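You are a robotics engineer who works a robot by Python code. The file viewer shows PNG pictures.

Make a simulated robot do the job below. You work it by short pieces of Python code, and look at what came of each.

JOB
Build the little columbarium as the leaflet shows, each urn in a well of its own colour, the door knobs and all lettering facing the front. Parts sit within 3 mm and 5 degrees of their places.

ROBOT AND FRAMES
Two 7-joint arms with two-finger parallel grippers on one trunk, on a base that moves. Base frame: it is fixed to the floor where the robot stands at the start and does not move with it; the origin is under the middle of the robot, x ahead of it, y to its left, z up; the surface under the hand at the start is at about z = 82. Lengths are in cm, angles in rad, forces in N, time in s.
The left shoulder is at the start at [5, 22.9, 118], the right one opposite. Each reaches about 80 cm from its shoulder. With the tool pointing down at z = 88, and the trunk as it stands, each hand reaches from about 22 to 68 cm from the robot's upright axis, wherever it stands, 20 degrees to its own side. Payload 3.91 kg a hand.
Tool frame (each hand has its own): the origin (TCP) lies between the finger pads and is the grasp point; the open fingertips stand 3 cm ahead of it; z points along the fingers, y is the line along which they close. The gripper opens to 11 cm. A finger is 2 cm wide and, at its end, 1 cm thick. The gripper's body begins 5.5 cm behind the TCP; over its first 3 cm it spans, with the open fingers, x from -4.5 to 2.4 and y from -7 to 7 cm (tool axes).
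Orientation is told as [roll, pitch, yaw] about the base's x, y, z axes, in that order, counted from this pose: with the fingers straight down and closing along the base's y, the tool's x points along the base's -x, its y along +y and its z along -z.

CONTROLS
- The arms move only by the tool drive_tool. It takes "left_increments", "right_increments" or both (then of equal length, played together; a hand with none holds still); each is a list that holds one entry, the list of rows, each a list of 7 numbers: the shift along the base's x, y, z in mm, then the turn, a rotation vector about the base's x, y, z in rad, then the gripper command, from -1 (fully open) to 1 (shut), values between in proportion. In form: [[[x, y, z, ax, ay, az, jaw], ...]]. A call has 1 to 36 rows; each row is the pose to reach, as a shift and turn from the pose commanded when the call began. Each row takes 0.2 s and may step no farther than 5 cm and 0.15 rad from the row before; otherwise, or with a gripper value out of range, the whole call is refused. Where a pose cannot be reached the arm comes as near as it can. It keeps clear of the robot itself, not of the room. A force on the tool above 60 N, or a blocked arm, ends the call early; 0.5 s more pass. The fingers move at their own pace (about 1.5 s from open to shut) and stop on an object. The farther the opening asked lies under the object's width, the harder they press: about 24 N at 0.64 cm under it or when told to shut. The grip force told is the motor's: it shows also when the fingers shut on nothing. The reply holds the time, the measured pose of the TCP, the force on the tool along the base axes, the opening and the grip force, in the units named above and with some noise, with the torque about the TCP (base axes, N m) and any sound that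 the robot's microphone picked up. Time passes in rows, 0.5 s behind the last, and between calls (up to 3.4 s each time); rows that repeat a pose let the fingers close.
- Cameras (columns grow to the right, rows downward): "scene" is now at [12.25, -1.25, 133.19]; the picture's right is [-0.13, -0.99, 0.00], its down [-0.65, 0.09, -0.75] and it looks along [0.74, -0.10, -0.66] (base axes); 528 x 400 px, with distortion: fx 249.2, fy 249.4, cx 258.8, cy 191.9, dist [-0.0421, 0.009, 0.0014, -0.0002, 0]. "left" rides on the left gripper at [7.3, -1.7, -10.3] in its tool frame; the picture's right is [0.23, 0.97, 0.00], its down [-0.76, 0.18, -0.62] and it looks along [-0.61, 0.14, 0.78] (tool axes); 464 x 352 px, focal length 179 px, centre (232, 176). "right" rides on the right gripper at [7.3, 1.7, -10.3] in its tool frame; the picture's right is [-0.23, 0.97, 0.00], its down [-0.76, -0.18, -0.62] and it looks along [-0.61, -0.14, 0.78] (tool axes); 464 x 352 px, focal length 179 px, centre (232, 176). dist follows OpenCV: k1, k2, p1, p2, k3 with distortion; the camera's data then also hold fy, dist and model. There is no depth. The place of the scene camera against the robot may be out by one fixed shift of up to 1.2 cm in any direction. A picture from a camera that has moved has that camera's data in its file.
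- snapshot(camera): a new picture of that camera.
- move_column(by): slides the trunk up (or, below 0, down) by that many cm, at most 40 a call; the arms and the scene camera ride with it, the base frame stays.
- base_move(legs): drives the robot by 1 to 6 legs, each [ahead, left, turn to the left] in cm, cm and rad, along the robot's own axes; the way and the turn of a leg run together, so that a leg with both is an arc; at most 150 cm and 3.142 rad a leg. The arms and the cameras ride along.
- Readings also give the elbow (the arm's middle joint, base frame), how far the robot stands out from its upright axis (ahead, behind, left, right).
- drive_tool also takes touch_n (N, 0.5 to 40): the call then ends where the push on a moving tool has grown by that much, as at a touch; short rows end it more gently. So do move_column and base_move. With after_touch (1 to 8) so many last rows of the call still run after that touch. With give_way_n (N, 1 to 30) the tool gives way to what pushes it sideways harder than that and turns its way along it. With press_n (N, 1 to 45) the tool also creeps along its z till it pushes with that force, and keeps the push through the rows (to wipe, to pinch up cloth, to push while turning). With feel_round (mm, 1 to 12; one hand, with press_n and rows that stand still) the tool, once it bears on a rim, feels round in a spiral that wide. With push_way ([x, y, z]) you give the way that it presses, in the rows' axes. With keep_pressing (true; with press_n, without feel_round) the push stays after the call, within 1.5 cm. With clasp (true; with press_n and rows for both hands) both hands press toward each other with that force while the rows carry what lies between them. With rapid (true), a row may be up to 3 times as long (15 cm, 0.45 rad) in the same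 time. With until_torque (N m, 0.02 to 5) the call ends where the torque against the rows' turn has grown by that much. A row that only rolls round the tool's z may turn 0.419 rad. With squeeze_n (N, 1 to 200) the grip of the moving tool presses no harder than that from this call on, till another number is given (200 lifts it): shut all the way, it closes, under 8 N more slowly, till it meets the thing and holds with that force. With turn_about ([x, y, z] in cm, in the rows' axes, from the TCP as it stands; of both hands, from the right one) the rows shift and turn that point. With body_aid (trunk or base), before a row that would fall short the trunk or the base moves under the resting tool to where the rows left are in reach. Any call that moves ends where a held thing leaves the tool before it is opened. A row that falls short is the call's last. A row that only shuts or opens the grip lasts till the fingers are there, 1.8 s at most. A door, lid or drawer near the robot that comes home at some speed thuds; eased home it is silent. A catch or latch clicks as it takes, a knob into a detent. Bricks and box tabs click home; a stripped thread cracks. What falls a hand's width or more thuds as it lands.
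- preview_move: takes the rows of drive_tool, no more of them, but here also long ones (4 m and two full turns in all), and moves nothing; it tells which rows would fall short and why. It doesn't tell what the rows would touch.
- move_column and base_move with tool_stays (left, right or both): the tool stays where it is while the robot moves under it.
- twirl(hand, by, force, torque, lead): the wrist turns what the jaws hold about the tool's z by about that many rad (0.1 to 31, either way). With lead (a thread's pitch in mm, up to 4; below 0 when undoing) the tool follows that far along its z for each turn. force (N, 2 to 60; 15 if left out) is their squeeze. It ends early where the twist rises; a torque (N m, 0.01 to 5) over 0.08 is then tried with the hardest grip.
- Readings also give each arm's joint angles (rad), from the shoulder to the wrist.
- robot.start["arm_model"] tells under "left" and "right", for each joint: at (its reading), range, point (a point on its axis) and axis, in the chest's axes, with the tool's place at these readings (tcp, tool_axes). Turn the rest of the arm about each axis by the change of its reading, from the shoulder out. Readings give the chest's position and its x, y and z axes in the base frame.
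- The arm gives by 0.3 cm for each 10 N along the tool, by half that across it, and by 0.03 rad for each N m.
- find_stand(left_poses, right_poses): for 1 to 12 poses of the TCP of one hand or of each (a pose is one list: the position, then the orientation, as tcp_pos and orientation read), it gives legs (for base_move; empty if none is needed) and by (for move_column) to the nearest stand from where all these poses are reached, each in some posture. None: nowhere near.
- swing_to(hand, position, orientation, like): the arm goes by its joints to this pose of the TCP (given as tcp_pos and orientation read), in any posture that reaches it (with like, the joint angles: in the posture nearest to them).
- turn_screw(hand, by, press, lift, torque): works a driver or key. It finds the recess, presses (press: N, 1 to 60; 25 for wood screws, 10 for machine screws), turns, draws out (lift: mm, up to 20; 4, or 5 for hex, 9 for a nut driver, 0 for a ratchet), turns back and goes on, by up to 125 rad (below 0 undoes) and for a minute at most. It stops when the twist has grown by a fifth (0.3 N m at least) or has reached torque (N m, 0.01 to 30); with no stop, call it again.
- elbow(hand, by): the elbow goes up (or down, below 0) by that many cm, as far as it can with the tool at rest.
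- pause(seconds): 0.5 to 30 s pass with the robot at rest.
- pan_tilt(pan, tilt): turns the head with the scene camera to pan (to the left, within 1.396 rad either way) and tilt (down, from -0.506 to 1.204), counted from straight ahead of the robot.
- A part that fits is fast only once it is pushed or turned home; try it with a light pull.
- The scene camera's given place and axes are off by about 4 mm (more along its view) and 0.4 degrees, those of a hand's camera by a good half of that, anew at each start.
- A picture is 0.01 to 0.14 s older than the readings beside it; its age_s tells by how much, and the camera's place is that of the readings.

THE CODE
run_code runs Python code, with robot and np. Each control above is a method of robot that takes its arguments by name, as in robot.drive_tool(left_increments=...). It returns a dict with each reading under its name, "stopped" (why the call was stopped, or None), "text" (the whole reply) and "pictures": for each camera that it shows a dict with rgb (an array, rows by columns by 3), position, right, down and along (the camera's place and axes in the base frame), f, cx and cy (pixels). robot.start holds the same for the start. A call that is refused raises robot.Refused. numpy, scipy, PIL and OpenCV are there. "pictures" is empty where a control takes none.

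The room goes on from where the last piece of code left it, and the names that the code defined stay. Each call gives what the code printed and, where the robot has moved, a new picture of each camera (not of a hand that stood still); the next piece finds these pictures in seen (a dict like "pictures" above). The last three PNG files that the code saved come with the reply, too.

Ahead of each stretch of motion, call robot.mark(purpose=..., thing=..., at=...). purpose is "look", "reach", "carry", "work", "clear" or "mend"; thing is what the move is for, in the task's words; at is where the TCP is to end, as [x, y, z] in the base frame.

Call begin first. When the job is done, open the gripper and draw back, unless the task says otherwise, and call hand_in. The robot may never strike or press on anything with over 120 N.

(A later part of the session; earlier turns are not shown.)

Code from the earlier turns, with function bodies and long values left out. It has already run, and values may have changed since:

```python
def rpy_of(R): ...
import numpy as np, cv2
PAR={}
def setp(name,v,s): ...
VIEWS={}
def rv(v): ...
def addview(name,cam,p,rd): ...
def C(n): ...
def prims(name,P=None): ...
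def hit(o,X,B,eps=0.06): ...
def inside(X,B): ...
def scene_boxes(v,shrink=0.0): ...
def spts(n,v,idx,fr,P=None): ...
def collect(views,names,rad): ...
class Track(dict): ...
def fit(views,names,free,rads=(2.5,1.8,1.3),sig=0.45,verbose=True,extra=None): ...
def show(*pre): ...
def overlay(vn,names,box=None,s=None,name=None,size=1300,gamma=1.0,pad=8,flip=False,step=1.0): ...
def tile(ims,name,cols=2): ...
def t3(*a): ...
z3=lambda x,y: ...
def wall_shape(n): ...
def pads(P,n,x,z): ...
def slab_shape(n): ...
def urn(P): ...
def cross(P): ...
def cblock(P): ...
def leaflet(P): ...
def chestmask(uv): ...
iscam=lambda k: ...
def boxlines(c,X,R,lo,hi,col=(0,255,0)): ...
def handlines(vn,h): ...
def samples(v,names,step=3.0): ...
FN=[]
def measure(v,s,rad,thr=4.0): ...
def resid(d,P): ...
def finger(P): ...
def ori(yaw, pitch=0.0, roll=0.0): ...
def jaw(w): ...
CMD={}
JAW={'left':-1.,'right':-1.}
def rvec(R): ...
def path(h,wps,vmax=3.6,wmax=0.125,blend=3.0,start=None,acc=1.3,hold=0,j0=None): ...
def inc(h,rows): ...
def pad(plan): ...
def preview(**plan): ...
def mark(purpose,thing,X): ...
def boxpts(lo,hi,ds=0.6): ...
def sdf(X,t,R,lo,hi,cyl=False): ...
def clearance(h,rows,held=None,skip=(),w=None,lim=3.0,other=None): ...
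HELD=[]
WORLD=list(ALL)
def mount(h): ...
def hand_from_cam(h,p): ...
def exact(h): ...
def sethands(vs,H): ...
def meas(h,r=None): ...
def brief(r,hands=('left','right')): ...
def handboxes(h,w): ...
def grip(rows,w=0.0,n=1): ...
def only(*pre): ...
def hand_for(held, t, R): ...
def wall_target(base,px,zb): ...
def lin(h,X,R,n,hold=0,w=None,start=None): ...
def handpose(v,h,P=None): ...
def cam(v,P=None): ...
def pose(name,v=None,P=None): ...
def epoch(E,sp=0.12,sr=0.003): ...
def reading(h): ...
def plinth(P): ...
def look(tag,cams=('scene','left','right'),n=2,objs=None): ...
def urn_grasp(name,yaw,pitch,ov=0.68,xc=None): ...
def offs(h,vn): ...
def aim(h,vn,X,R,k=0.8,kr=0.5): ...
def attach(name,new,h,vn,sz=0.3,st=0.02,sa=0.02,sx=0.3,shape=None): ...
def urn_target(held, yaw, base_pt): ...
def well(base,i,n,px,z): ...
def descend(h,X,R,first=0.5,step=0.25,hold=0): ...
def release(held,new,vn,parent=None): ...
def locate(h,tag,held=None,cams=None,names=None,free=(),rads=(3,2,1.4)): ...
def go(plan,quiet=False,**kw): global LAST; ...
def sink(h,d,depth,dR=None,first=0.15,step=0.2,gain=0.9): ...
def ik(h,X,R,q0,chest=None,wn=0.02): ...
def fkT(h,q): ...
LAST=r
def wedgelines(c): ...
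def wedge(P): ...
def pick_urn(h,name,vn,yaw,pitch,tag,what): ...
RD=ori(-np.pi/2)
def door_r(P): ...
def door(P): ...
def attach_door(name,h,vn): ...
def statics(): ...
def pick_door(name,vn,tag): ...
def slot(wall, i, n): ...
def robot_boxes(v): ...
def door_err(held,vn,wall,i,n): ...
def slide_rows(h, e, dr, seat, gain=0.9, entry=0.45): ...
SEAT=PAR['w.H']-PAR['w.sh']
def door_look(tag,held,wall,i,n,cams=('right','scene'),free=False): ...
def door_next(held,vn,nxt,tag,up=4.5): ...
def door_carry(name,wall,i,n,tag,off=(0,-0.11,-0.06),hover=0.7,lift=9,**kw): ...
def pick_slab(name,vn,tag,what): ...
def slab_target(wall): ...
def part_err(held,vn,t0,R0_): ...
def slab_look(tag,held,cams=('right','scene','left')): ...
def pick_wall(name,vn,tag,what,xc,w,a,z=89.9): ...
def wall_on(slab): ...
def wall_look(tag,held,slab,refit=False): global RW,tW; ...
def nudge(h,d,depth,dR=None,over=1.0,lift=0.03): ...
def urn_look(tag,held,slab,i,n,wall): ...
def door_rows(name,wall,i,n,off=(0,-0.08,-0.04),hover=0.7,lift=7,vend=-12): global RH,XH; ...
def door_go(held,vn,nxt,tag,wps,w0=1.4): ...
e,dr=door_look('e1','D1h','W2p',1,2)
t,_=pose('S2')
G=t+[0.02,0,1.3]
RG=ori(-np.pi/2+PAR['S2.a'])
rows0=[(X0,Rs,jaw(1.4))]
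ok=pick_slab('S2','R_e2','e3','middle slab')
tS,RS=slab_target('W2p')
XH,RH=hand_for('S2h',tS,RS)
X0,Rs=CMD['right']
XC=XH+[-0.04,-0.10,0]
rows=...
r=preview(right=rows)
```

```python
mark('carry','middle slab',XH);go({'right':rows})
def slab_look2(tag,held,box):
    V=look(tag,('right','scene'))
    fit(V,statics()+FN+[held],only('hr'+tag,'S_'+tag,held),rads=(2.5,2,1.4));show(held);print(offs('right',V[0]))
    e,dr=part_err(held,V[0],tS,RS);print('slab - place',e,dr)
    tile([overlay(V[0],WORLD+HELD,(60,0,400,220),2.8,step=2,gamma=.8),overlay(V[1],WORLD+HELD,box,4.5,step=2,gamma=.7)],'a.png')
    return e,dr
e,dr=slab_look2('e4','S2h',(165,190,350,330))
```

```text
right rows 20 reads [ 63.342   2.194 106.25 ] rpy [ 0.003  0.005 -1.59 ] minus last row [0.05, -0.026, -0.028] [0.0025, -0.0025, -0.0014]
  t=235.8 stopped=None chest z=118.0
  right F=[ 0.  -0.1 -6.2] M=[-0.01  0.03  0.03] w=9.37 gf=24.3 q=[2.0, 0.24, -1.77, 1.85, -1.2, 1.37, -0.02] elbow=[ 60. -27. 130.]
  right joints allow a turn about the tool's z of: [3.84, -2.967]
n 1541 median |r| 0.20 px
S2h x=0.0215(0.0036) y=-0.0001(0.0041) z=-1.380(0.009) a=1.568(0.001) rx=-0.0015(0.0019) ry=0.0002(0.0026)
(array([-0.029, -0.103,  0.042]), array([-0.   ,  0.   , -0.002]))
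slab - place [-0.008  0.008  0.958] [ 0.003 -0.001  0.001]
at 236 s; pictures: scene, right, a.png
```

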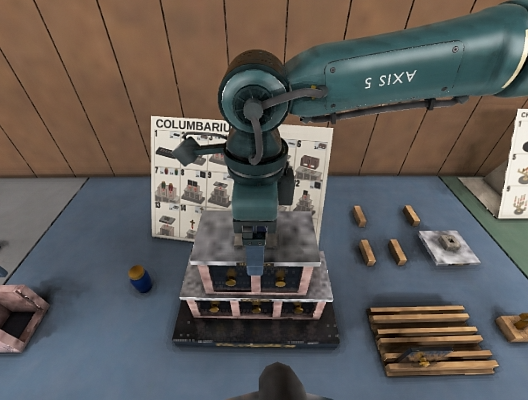

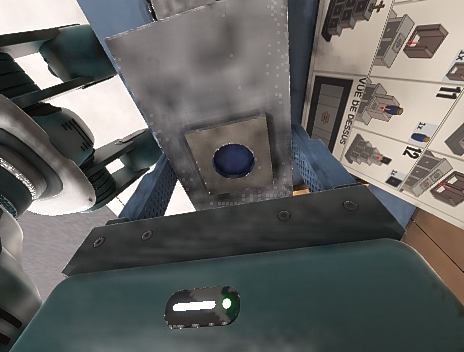

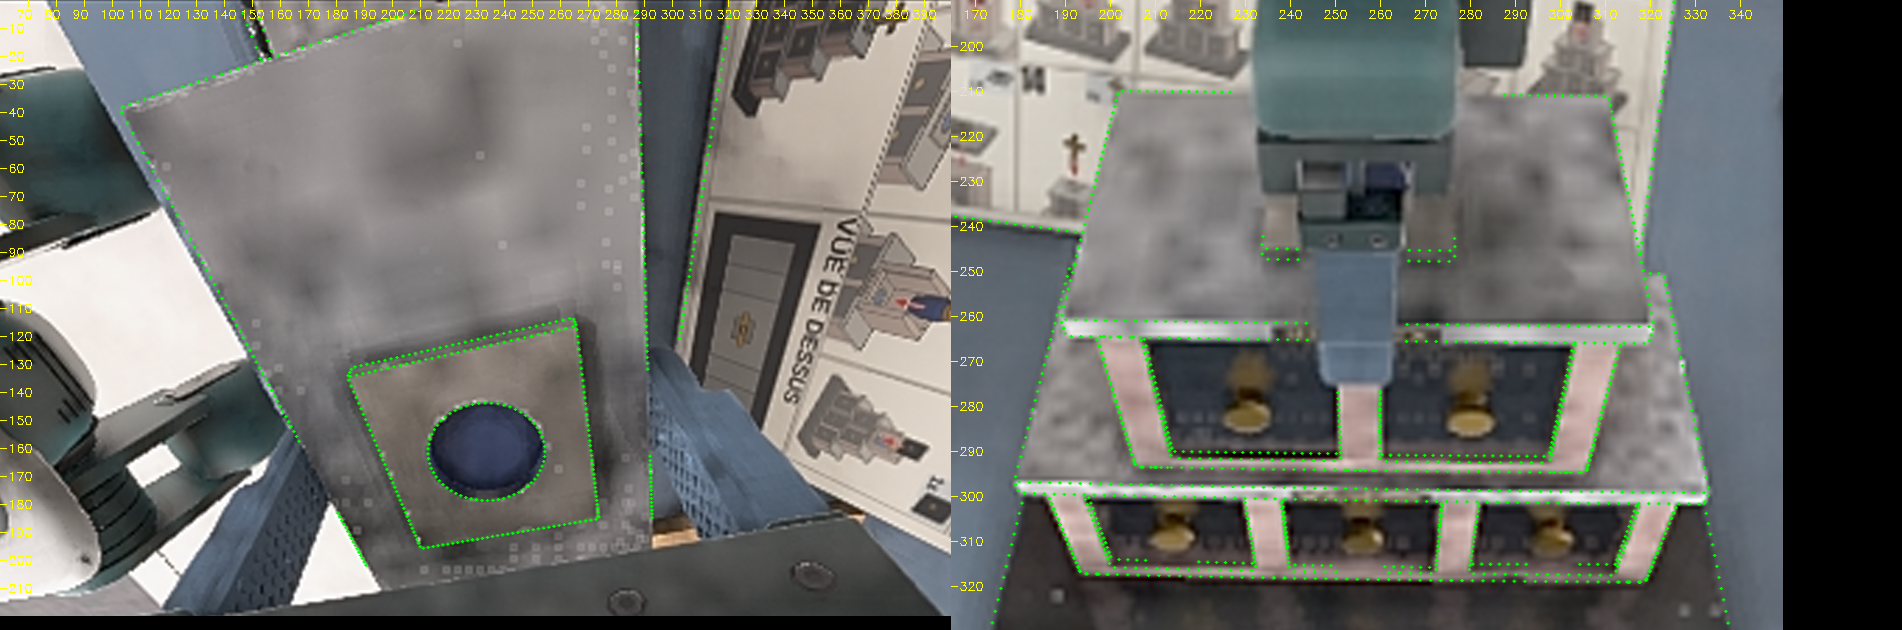

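```python
rows=sink('right',[-0.04,-0.005],e[2]+0.35,first=0.25,step=0.17,gain=1.0)
mark('carry','middle slab',XH);go({'right':rows},touch_n=7)
e,dr=slab_look2('e5','S2h',(165,190,350,330))
```

```text
right rows 9 reads [ 63.41    2.16  105.275] rpy [-0.003  0.004 -1.588] minus last row [0.158, -0.055, 0.305] [0.0022, 0.0039, 0.0007]
  t=238.2 stopped=stopped in row 9 (right hand): the force on the tool changed by as much as was asked; the commanded pose now lies on the row's line, as far along as the tool got chest z=118.0
  right F=[ 0.1 -1.4 -6.1] M=[ 0.01 -0.01  0.01] w=9.37 gf=23.7 q=[1.98, 0.24, -1.78, 1.86, -1.21, 1.36, -0.02] elbow=[ 60. -27. 130.]
  right joints allow a turn about the tool's z of: [3.84, -2.967] | stopped in row 9 (right hand): the force on the tool changed by as much as was asked; the commanded pose now lies on the row's line, as far along as the tool got
n 1505 median |r| 0.19 px
S2h x=0.0212(0.0037) y=0.0002(0.0041) z=-1.383(0.009) a=1.566(0.001) rx=-0.0046(0.0019) ry=0.0030(0.0027)
(array([-0.094, -0.092,  0.049]), array([-0.002, -0.006, -0.003]))
slab - place [ 0.008 -0.005 -0.055] [0.001 0.008 0.001]
at 238 s; pictures: scene, right, a.png
```

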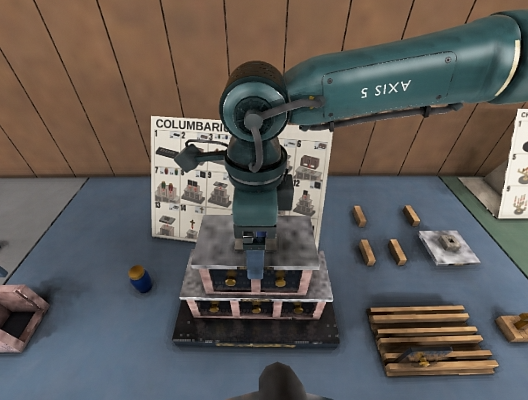

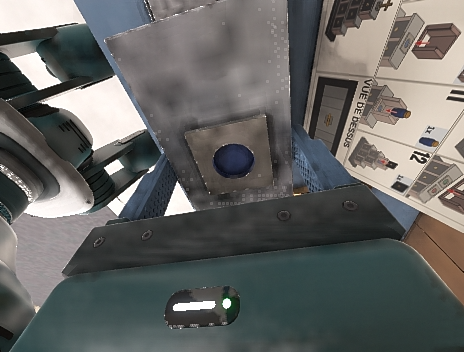

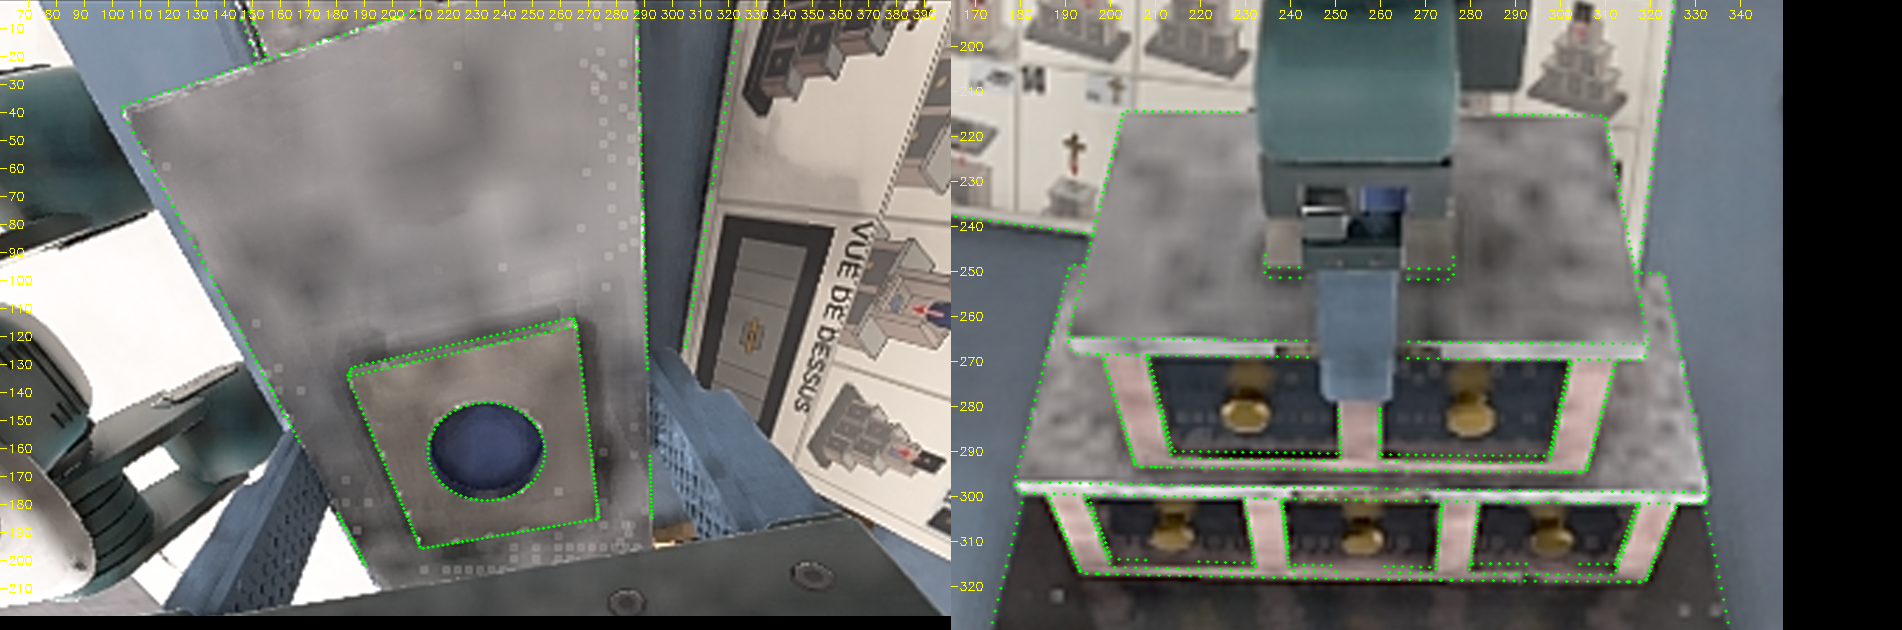

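```python
X0,Rs=CMD['right']
mark('clear','middle slab',X0+[0,0,10]);go({'right':[(X0+[0.04,0,-0.08],Rs,jaw(10.5))]})
V=look('e6',('right','scene','left'))
release('S2h','S2p','R_e5')
for v in V:
    VIEWS[v]['objs'].pop('S2h',None);VIEWS[v]['objs']['S2p']=1.0
fit(V,statics()+FN,only('hre6','hle6','S_e6','S2p'),rads=(2.5,2,1.4));show('S2p');print(offs('right',V[0]),offs('left',V[2]))
ok=pick_wall('W1','L_e6','e7','one-niche wall',0.85,10.2,PAR['W1.a']);print(ok)
```

```text
right rows 1 reads [ 63.328   2.271 105.195] rpy [-0.003  0.004 -1.589] minus last row [0.036, 0.056, -0.0] [0.002, 0.0036, 0.0002]
  t=238.7 stopped=None chest z=118.0
  right F=[0.6 0.2 0.2] M=[-0.02  0.04 -0.01] w=10.45 gf=0.1 q=[1.98, 0.24, -1.78, 1.86, -1.22, 1.36, -0.02] elbow=[ 60. -27. 130.]
  right joints allow a turn about the tool's z of: [3.84, -2.967]
n 2151 median |r| 0.18 px
S2p x=63.345(0.019) y=2.301(0.015) z=103.851(0.028) a=-0.0206(0.0016) rx=-0.0007(0.0024) ry=0.0095(0.0025)
(array([-0.079, -0.123, -0.002]), array([-0.002, -0.005, -0.003])) (array([-0.033,  0.123, -0.011]), array([-0.004,  0.003, -0.001]))
clearance left 5 rows: [(('tip', 'W1'), (0.69, 4)), (('finger', 'W1'), (0.69, 4))]
preview: every row is in reach
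left rows 6 reads [58.589 50.586 89.818] rpy [-0.    -0.004  1.582] minus last row [0.087, -0.071, -0.074] [0.0059, -0.0016, 0.0037]
  t=241.0 stopped=None chest z=118.0
  left F=[-2.5  1.1  0.2] M=[ 0.07 -0.18 -0.03] w=8.76 gf=24.3 q=[1.71, 1.72, -2.0, 1.92, -1.7, 1.31, -1.33] elbow=[ 30.  55. 117.]
  left joints allow a turn about the tool's z of: [1.571, -4.189]
(array([-0.044,  0.035,  0.037]), array([-0.004,  0.001, -0.002]))
W1h x=-0.914(0.000) y=0.0202(0.0000) z=-7.841(0.000) a=-0.0017(0.0000) rx=-0.0003(0.0000) ry=0.0018(0.0000)
n 453 median |r| 0.17 px
W1h x=-0.854(0.005) y=0.0012(0.0085) z=-7.851(0.009) a=-0.0022(0.0009) rx=-0.0012(0.0013) ry=0.0047(0.0009)
True
at 241 s; pictures: scene, right, left, a.png
```

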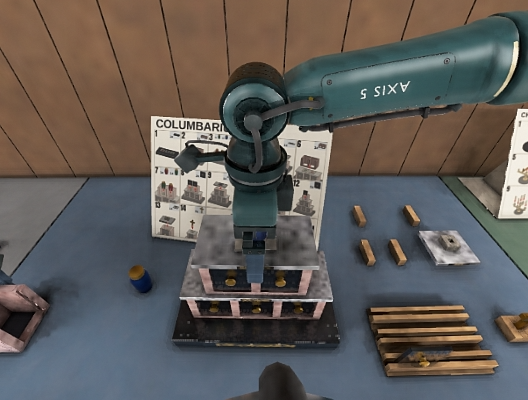

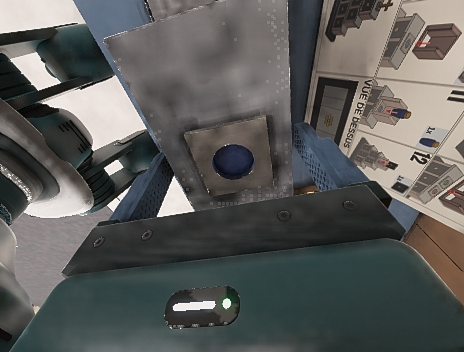

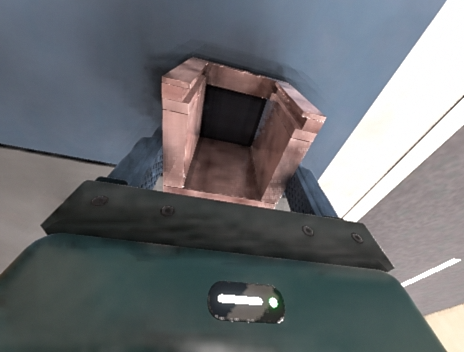

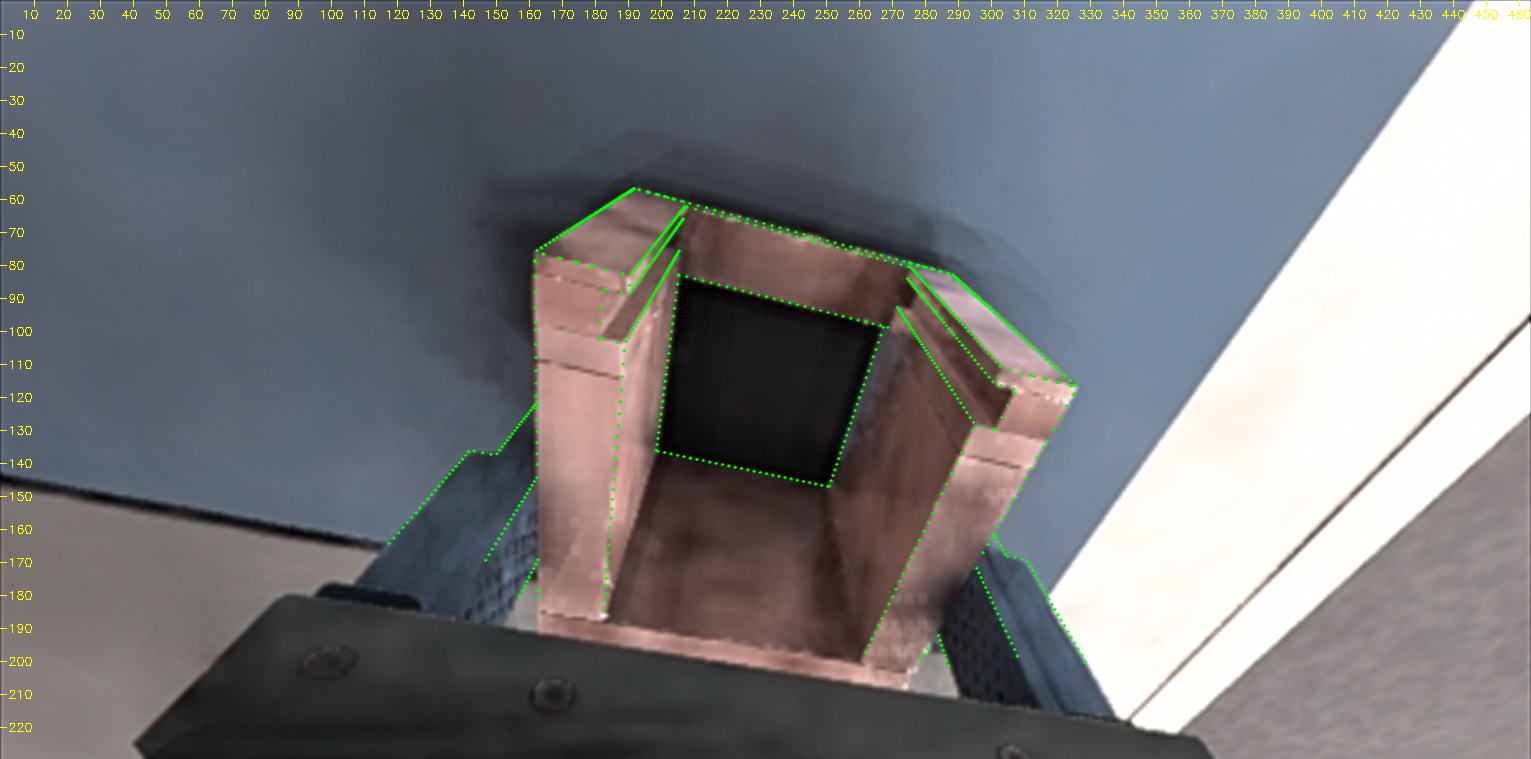

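```python
z0=LAST['chest position'][2];old={h:reading(h)[0] for h in('left','right')}
mark('carry','one-niche wall',CMD['left'][0]+[0,0,9])
r=robot.move_column(by=9);LAST=r;brief(r)
print(r['chest position'][2]-z0,{h:reading(h)[0]-old[h] for h in old})
for h in old: CMD[h]=(CMD[h][0]+[0,0,9.0],CMD[h][1])
V=look('e8',('right','scene','left'))
fit(V,statics()+FN+['W1h'],only('hre8','hle8','S_e8','S2p','W1h'),rads=(3,2,1.4));show('S2p','W1h');print(offs('right',V[0]),offs('left',V[2]))
tile([overlay(V[0],WORLD+HELD,(60,0,400,220),2.8,step=2,gamma=.8),overlay(V[1],WORLD+HELD,(165,220,350,370),4.5,step=2,gamma=.7)],'a.png')
```

```text
t=242.7 stopped=None chest z=126.7
  left F=[-0.2 -0.  -6.7] M=[-0.03 -0.01  0.01] w=8.76 gf=24.0 q=[1.74, 1.72, -2.02, 1.92, -1.7, 1.32, -1.33] elbow=[ 30.  55. 125.]
  right F=[-0.6 -0.3 -0.4] M=[ 0.03 -0.01  0.  ] w=10.45 gf=0.0 q=[1.98, 0.24, -1.78, 1.86, -1.21, 1.36, -0.02] elbow=[ 60. -27. 139.]
8.66000000000001 {'left': array([ 0.042, -0.001,  8.956]), 'right': array([ 0.009, -0.016,  8.998])}
n 2011 median |r| 0.19 px
S2p x=63.313(0.018) y=2.284(0.016) z=103.915(0.034) a=-0.0207(0.0013) rx=0.0018(0.0025) ry=0.0006(0.0037)
W1h x=-0.866(0.005) y=-0.0057(0.0070) z=-7.867(0.010) a=-0.0028(0.0010) rx=-0.0019(0.0011) ry=0.0061(0.0008)
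(array([-0.016, -0.076,  0.085]), array([-0.   , -0.004, -0.   ])) (array([-0.085,  0.055,  0.098]), array([-0.005, -0.001, -0.003]))
at 243 s; pictures: scene, right, left, a.png
```

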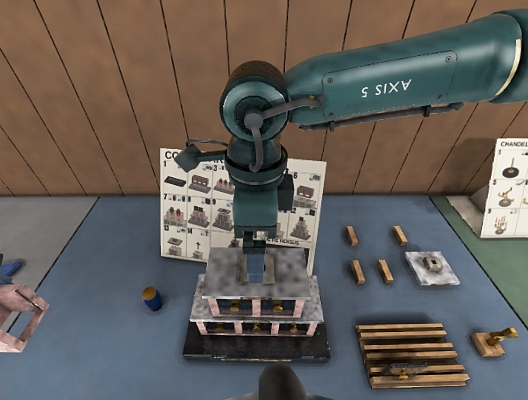

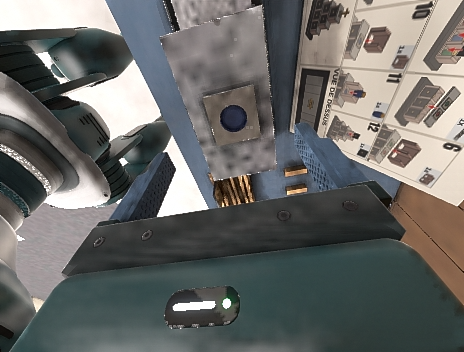

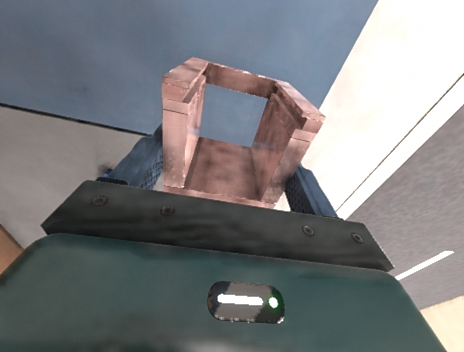

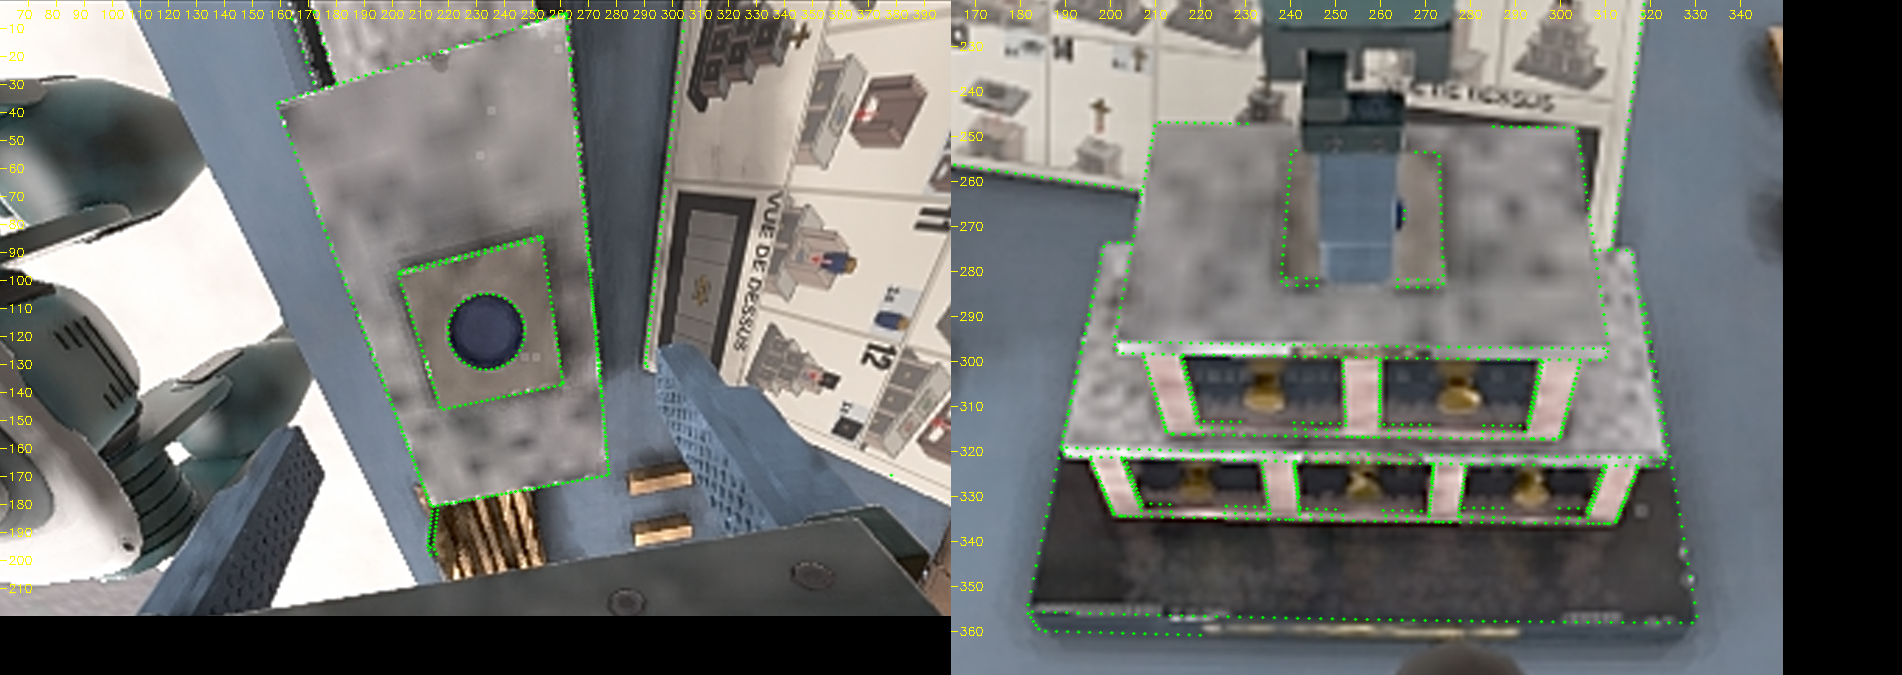

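```python
tW,RW=wall_on('S2p');XH,RH=hand_for('W1h',tW,RW);print(tW,XH,rpy_of(RH))
X0,Rs=CMD['left'];XC=XH+[0.0,-0.04,0]
rowsL=path('left',[([60.5,36,XH[2]+1.0],ori(1.05)),(XC+[0,11,4.0],RH),(XC+[0,0.5,3.2],RH),(XC+[0,0,1.05],RH)],vmax=3.2,acc=1.0,blend=2.5)
t,_=pose('D0');GD=t+[0,0,PAR['dr.top']+1.0]
rowsR=path('right',[([60,-20,109.5],None,4.0),(GD+[1.6,0,7.5],RD,2.2),(GD+[0,0,3.0],RD,2.2)],blend=2.5)
clearance('left',rowsL,'W1h',w=8.76);clearance('right',rowsR);print(len(rowsL),len(rowsR))
r=preview(left=rowsL,right=rowsR+[(GD,RD,jaw(2))])
P_=pad({'left':rowsL,'right':rowsR});print(np.round([np.linalg.norm(a[0]-b[0]) for a,b in zip(P_['left'],P_['right'])]))
```

```text
[ 63.295   2.284 103.915] [ 64.112   2.26  111.788] [ 0.002 -0.006 -0.018]
clearance left 23 rows: [(('wrist', 'otherhand'), (-3.54, 18)), (('cam', 'otherhand'), (-2.85, 21)), (('body', 'otherhand'), (-1.97, 20)), (('finger', 'otherhand'), (-1.16, 18)), (('held', 'S2p'), (0.5, 22)), (('held', 'otherhand'), (1.32, 18)), (('held', 'W2p'), (1.95, 22)), (('held', 'D1p'), (2.08, 22)), (('held', 'D3p'), (2.09, 22))]
clearance right 15 rows: [(('tip', 'D0'), (1.26, 14))]
23 15
preview: every row is in reach
[51. 51. 52. 52. 53. 54. 55. 56. 56. 55. 54. 54. 53. 52. 50. 48. 46. 43. 41. 38. 37. 36. 35.]
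at 243 s; pictures: scene
```

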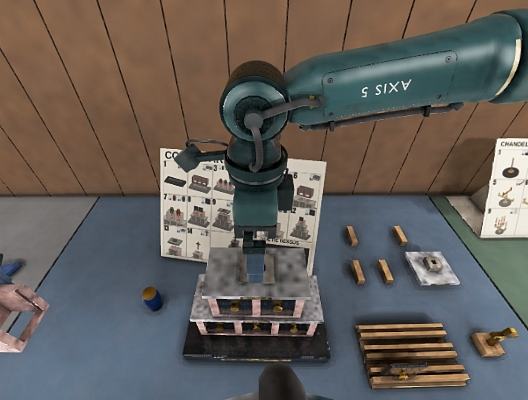

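```python
mark('carry','one-niche wall',XH);go({'left':rowsL,'right':rowsR})
def wall_look2(tag,held,slab,refit=True):
    global tW,RW
    V=look(tag,('left','scene'))
    fit(V,statics()+FN+[held],only('hl'+tag,'S_'+tag,held,*([slab] if refit else [])),rads=(2.5,2,1.4));show(held,slab);print(offs('left',V[0]))
    tW,RW=wall_on(slab);e,dr=part_err(held,V[0],tW,RW);print('wall - place',e,dr)
    tile([overlay(V[0],WORLD+HELD,(100,20,380,210),3.8,step=2,gamma=.7),overlay(V[1],WORLD+HELD,(195,200,320,340),5,step=2,gamma=.7)],'a.png')
    return e,dr
e,dr=wall_look2('e9','W1h','S2p')
```

```text
left rows 23 reads [ 64.089   2.103 112.925] rpy [-0.001 -0.011 -0.01 ] minus last row [-0.023, -0.117, 0.087] [-0.0027, -0.0049, 0.0074]
right rows 23 reads [ 52.214 -25.1    93.982] rpy [ 0.002 -0.002 -1.571] minus last row [0.105, 0.016, -0.101] [-0.0017, -0.0019, 0.0]
  t=247.5 stopped=None chest z=127.0
  left F=[ 0.5 -0.1 -7.1] M=[ 0.01 -0.02 -0.01] w=8.76 gf=23.8 q=[1.82, 0.32, -1.68, 1.9, -1.36, 1.47, -1.6] elbow=[ 62.  32. 134.]
  right F=[0.4 1.  0.3] M=[ 0.06  0.01 -0.01] w=2.23 gf=0.0 q=[1.52, 1.27, -2.17, 2.44, -2.11, 1.18, -0.29] elbow=[ 43. -51. 125.]
  left joints allow a turn about the tool's z of: [1.396, -5.411] | right joints allow a turn about the tool's z of: [3.316, -2.793]
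n 2095 median |r| 0.20 px
W1h x=-0.860(0.005) y=0.0013(0.0070) z=-7.867(0.009) a=-0.0019(0.0008) rx=-0.0012(0.0011) ry=0.0054(0.0007)
S2p x=63.309(0.016) y=2.283(0.013) z=103.891(0.027) a=-0.0172(0.0020) rx=0.0081(0.0035) ry=0.0107(0.0044)
(array([-0.027,  0.069, -0.185]), array([ 0.003,  0.004, -0.008]))
wall - place [ 0.073 -0.131  1.256] [-0.002 -0.005  0.005]
at 248 s; pictures: scene, right, left
```

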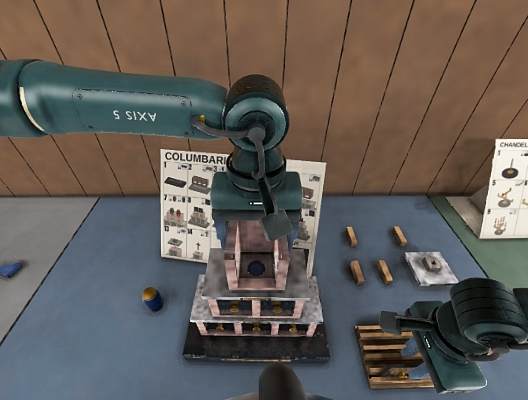

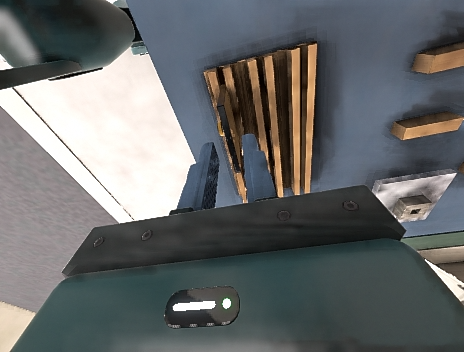

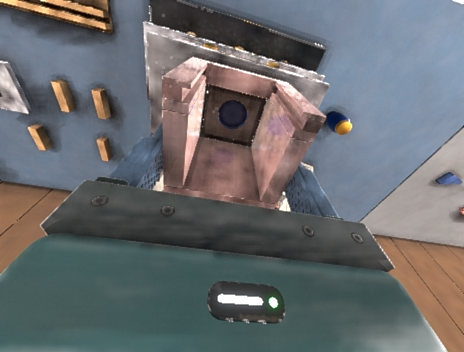

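```python
setp('S2p.rx',0.0,0.002);setp('S2p.ry',0.0,0.002);setp('S2p.a',-0.0207,0.001)
V=['L_e9','S_e9']
fit(V,['S2p','W1h','W2p','S3p','PL']+FN,only('hle9','S_e9','W1h','S2p'),rads=(2,1.4,1.2));show('W1h','S2p');print(offs('left',V[0]))
tW,RW=wall_on('S2p');e,dr=part_err('W1h',V[0],tW,RW);print('wall - place',e,dr)
tile([overlay(V[0],WORLD+HELD,(180,55,290,165),8,step=2,gamma=.6),overlay(V[1],WORLD+HELD,(210,210,305,310),8.8,step=2,gamma=.7)],'b.png')
```

```text
n 1699 median |r| 0.20 px
W1h x=-0.860(0.005) y=0.0008(0.0070) z=-7.867(0.010) a=-0.0018(0.0009) rx=-0.0013(0.0011) ry=0.0055(0.0008)
S2p x=63.315(0.018) y=2.303(0.013) z=103.892(0.033) a=-0.0206(0.0009) rx=0.0010(0.0017) ry=0.0013(0.0019)
(array([-0.028,  0.075, -0.197]), array([ 0.002,  0.004, -0.007]))
wall - place [ 0.063 -0.146  1.268] [-0.001 -0.005  0.008]
at 248 s; pictures: b.png
```

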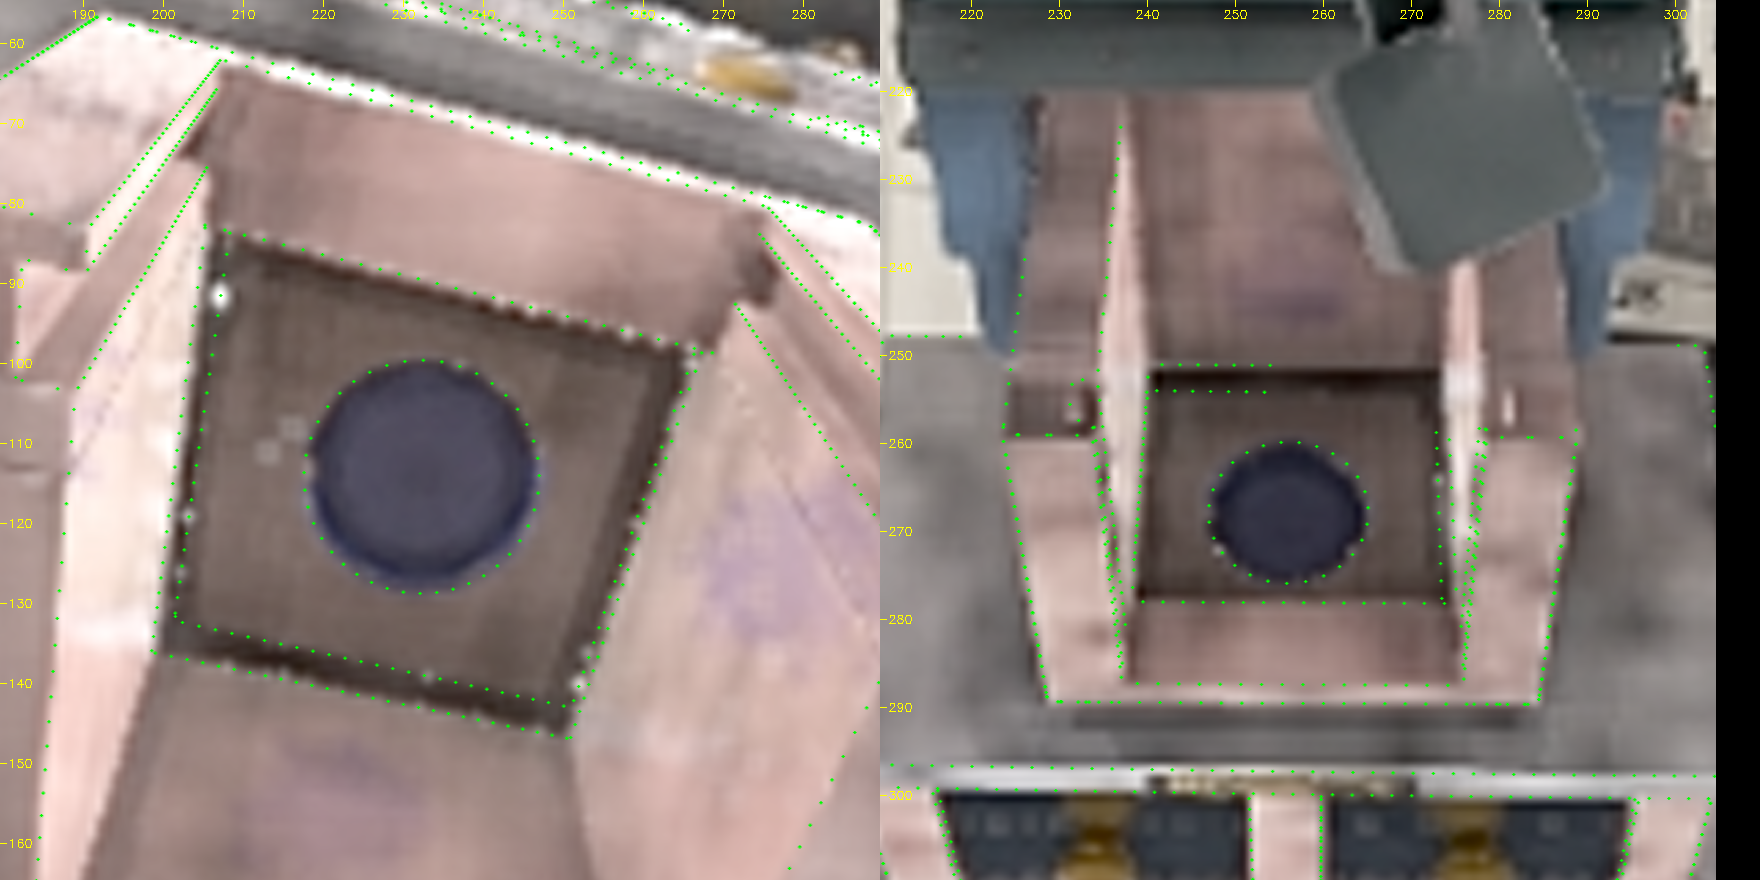

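```python
rows=sink('left',[-0.01,0.075],0.5,dR=np.array([0,0.002,-0.004]),first=0.2,step=0.15,gain=1.0)
mark('carry','one-niche wall',XH);go({'left':rows},touch_n=6)
def wall_look3(tag,held='W1h',slab='S2p'):
    global tW,RW
    V=look(tag,('left','scene'),n=3)
    fit(V,['S2p',held,'W2p','S3p','PL']+FN,only('hl'+tag,'S_'+tag,held),rads=(2.5,1.6,1.2));show(held);print(offs('left',V[0]))
    tW,RW=wall_on(slab);e,dr=part_err(held,V[0],tW,RW);print('wall - place',e,dr)
    tile([overlay(V[0],WORLD+HELD,(180,55,290,165),8,step=2,gamma=.6),overlay(V[1],WORLD+HELD,(210,210,305,310),8.8,step=2,gamma=.7)],'a.png')
    return e,dr
e,dr=wall_look3('f1')
```

```text
left rows 4 reads [ 64.195   2.33  112.388] rpy [-0.001 -0.01  -0.02 ] minus last row [0.093, 0.035, 0.05] [-0.0029, -0.0055, 0.0018]
  t=248.6 stopped=None chest z=127.0
  left F=[ 0.  -0.6 -5. ] M=[0.07 0.08 0.07] w=8.76 gf=23.8 q=[1.82, 0.33, -1.68, 1.9, -1.37, 1.47, -1.6] elbow=[ 61.  32. 134.]
  left joints allow a turn about the tool's z of: [1.396, -5.411]
n 1718 median |r| 0.19 px
W1h x=-0.858(0.005) y=0.0063(0.0090) z=-7.873(0.009) a=-0.0019(0.0009) rx=-0.0004(0.0013) ry=0.0053(0.0007)
(array([-0.08 ,  0.014, -0.156]), array([ 0.002,  0.004, -0.002]))
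wall - place [0.092 0.001 0.722] [-0.    -0.003 -0.001]
at 249 s; pictures: scene, left, a.png
```

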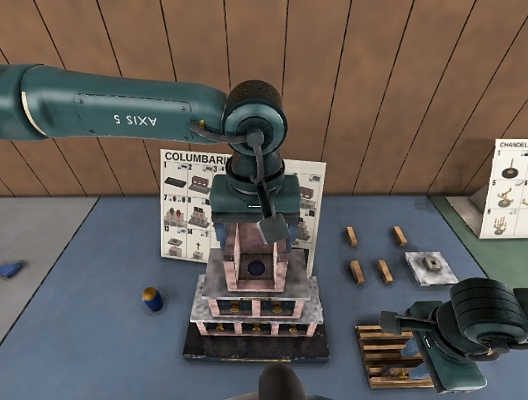

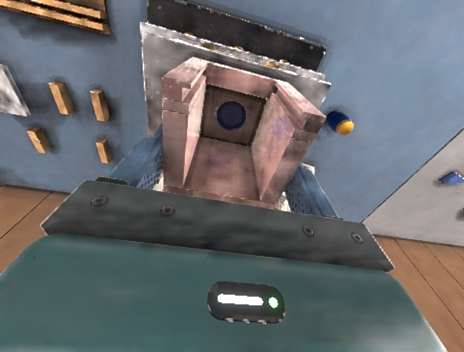

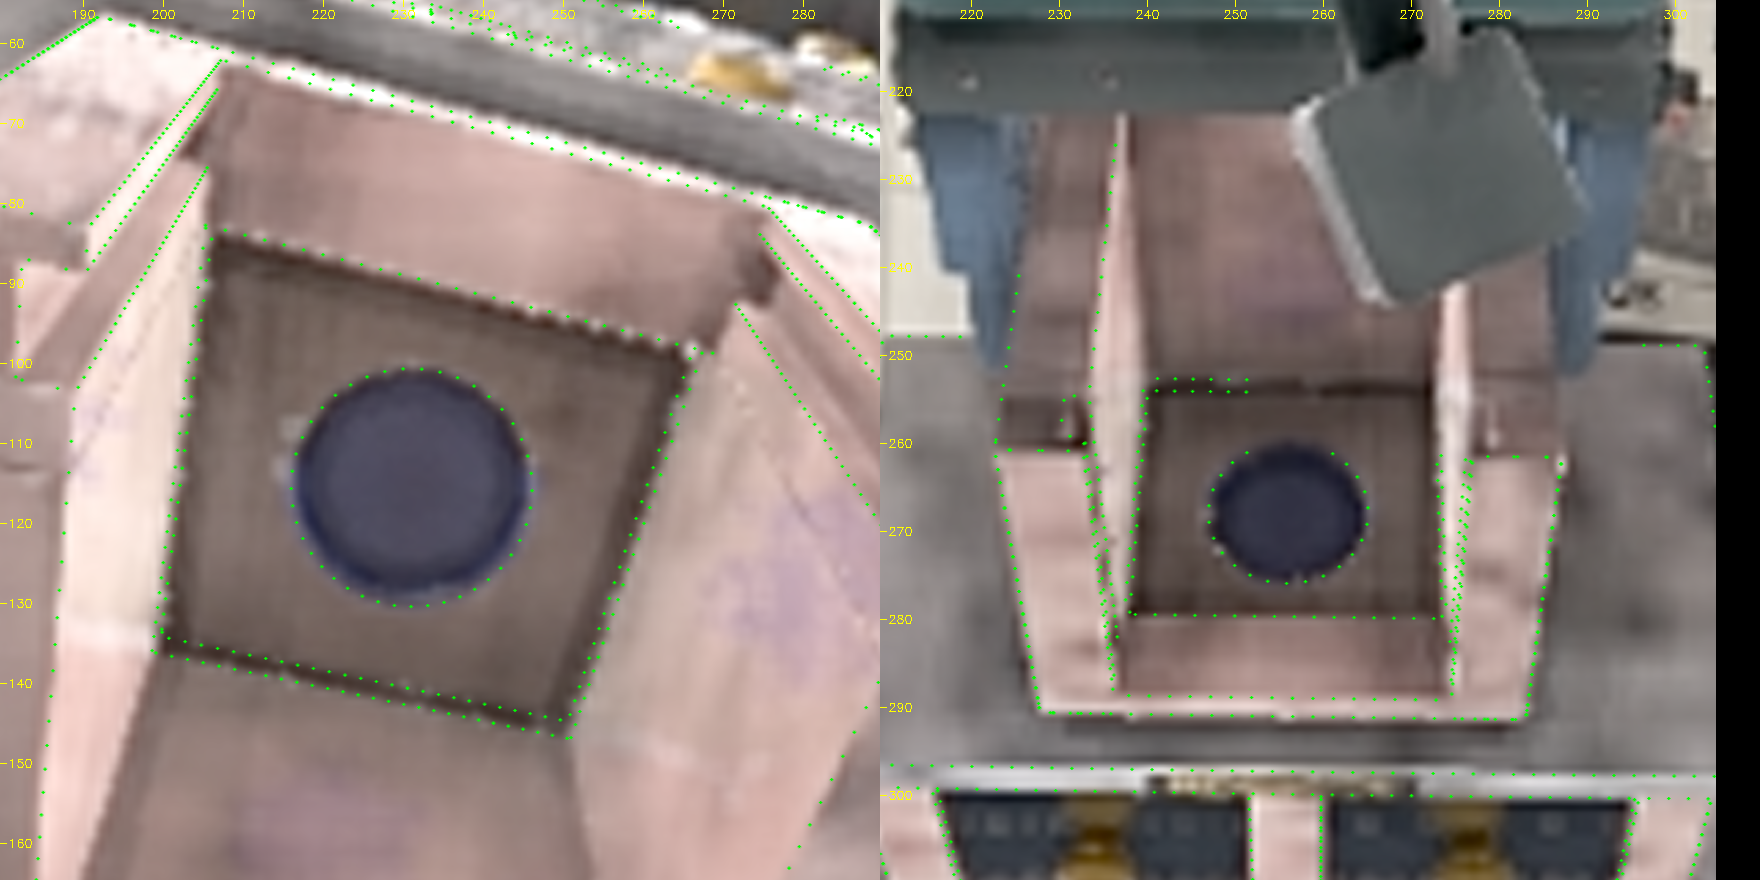

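```python
X0,R=CMD['left'];j=JAW['left']
st=[(-0.04,0,0.0),(-0.075,0,-0.02),(-0.10,-0.005,-0.06),(-0.115,-0.01,-0.13),(-0.105,-0.01,-0.25),(-0.085,-0.01,-0.4),(-0.07,-0.01,-0.55),(-0.07,-0.01,-0.7),(-0.07,-0.01,-0.85)]
rows=[(X0+np.array(s),R,j) for s in st]
mark('carry','one-niche wall',XH);go({'left':rows},touch_n=8)
e,dr=wall_look3('f2')
```

```text
left rows 9 reads [ 64.104   2.215 111.89 ] rpy [-0.    -0.005 -0.018] minus last row [0.072, -0.07, 0.403] [-0.0024, -0.0006, 0.0034]
  t=251.0 stopped=stopped in row 9 (left hand): the force on the tool changed by as much as was asked; the commanded pose now lies on the row's line, as far along as the tool got chest z=127.0
  left F=[ 0.6  1.1 -5.4] M=[-0.06  0.01 -0.01] w=8.76 gf=23.9 q=[1.8, 0.32, -1.69, 1.9, -1.38, 1.46, -1.6] elbow=[ 62.  32. 134.]
  left joints allow a turn about the tool's z of: [1.396, -5.411] | stopped in row 9 (left hand): the force on the tool changed by as much as was asked; the commanded pose now lies on the row's line, as far along as the tool got
n 1709 median |r| 0.20 px
W1h x=-0.863(0.005) y=0.0043(0.0095) z=-7.868(0.010) a=-0.0017(0.0008) rx=-0.0005(0.0014) ry=0.0055(0.0008)
(array([-0.056,  0.058, -0.043]), array([ 0.001, -0.002,  0.001]))
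wall - place [-0.059 -0.049  0.163] [ 0.     0.003 -0.004]
at 251 s; pictures: scene, left, a.png
```

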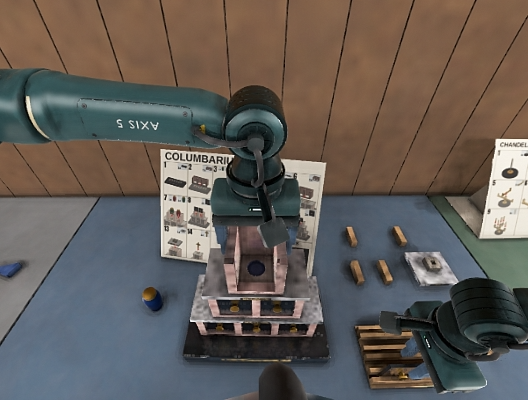

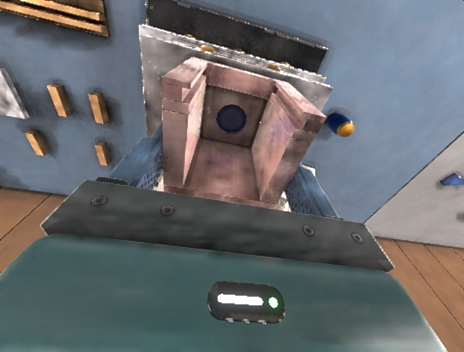

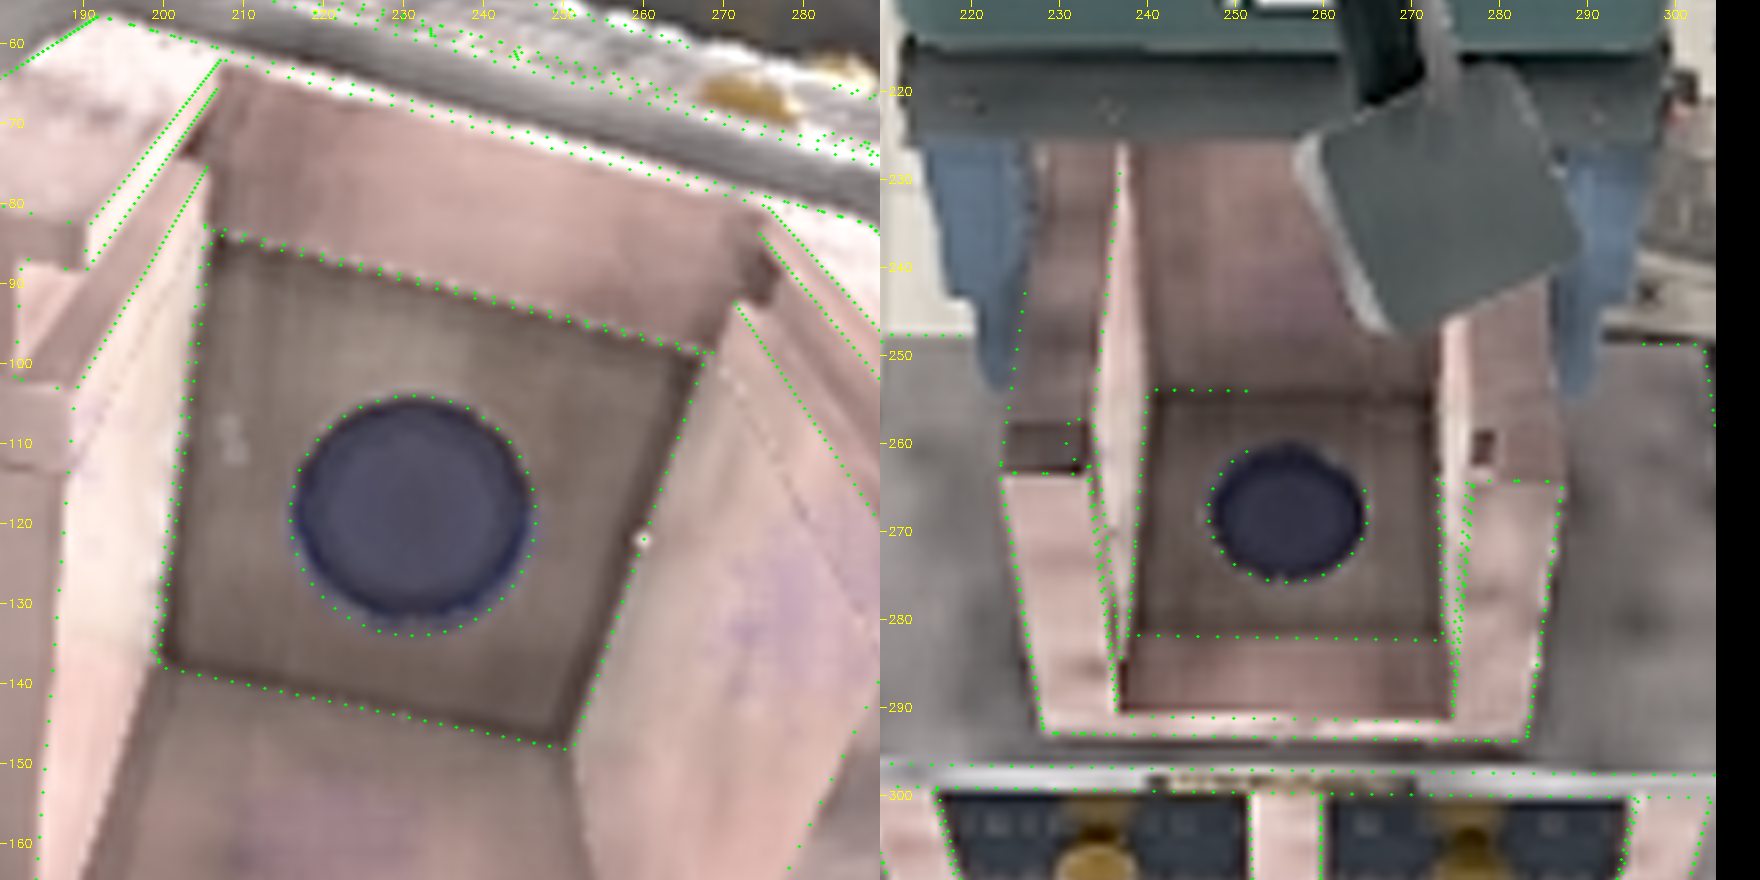

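```python
release('W1h','W1p','L_f2')
X0,Rs=CMD['left']
G,RG=urn_grasp('Ub1',0.1,0,ov=0.72);print(G)
rows=path('left',[(X0+[0,0,5.3],None,10.3),([65.5,19,116],None,7),(G+[0,0,11],RG,4.6),(G+[0,0,2.2],RG,4.6)],j0=jaw(10.3),blend=2.5)
rows0=[(X0+[0,0,-0.05],Rs,jaw(10.3))]
clearance('left',rows);r=preview(left=rows0+rows);print(len(rows))
if 'every row' in r['text']:
    mark('clear','one-niche wall',X0+[0,0,5.3]);go({'left':rows0},quiet=True)
    mark('reach','blue urn',G);go({'left':rows})
    V=look('f3',('left','scene'))
    fit(V,statics()+FN,only('hlf3','S_f3','W1p'),rads=(2.5,2,1.4));show('W1p','Ub1');print(offs('left',V[0]))
    tile([overlay(V[0],WORLD+FN,(0,0,300,230),3.4,step=2,gamma=.8),overlay(V[1],WORLD,(170,210,345,370),4.8,step=2,gamma=.7)],'b.png')
```

```text
[67.151 26.747 90.653]
clearance left 16 rows: [(('finger', 'W1p'), (0.71, 0)), (('tip', 'W1p'), (0.71, 1)), (('tip', 'Ub1'), (1.7, 15))]
preview: every row is in reach
16
left rows 16 reads [67.35  26.635 92.848] rpy [-0.008 -0.001  0.1  ] minus last row [0.2, -0.112, -0.005] [-0.0075, -0.0018, 0.0002]
  t=255.4 stopped=None chest z=126.8
  left F=[ 0.5 -0.9 -0.1] M=[ 0.01  0.03 -0.01] w=4.61 gf=0.0 q=[1.44, 0.99, -1.91, 1.92, -1.81, 1.17, -2.03] elbow=[ 51.  49. 124.]
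  left joints allow a turn about the tool's z of: [0.873, -5.061]
n 1501 median |r| 0.20 px
W1p x=63.275(0.028) y=2.290(0.022) z=104.011(0.044) a=-0.0170(0.0030) rx=0.0022(0.0027) ry=-0.0018(0.0035)
Ub1 x=67.151(0.036) y=26.747(0.037)
(array([-0.096,  0.168, -0.029]), array([ 0.005,  0.001, -0.002]))
at 255 s; pictures: scene, left
```

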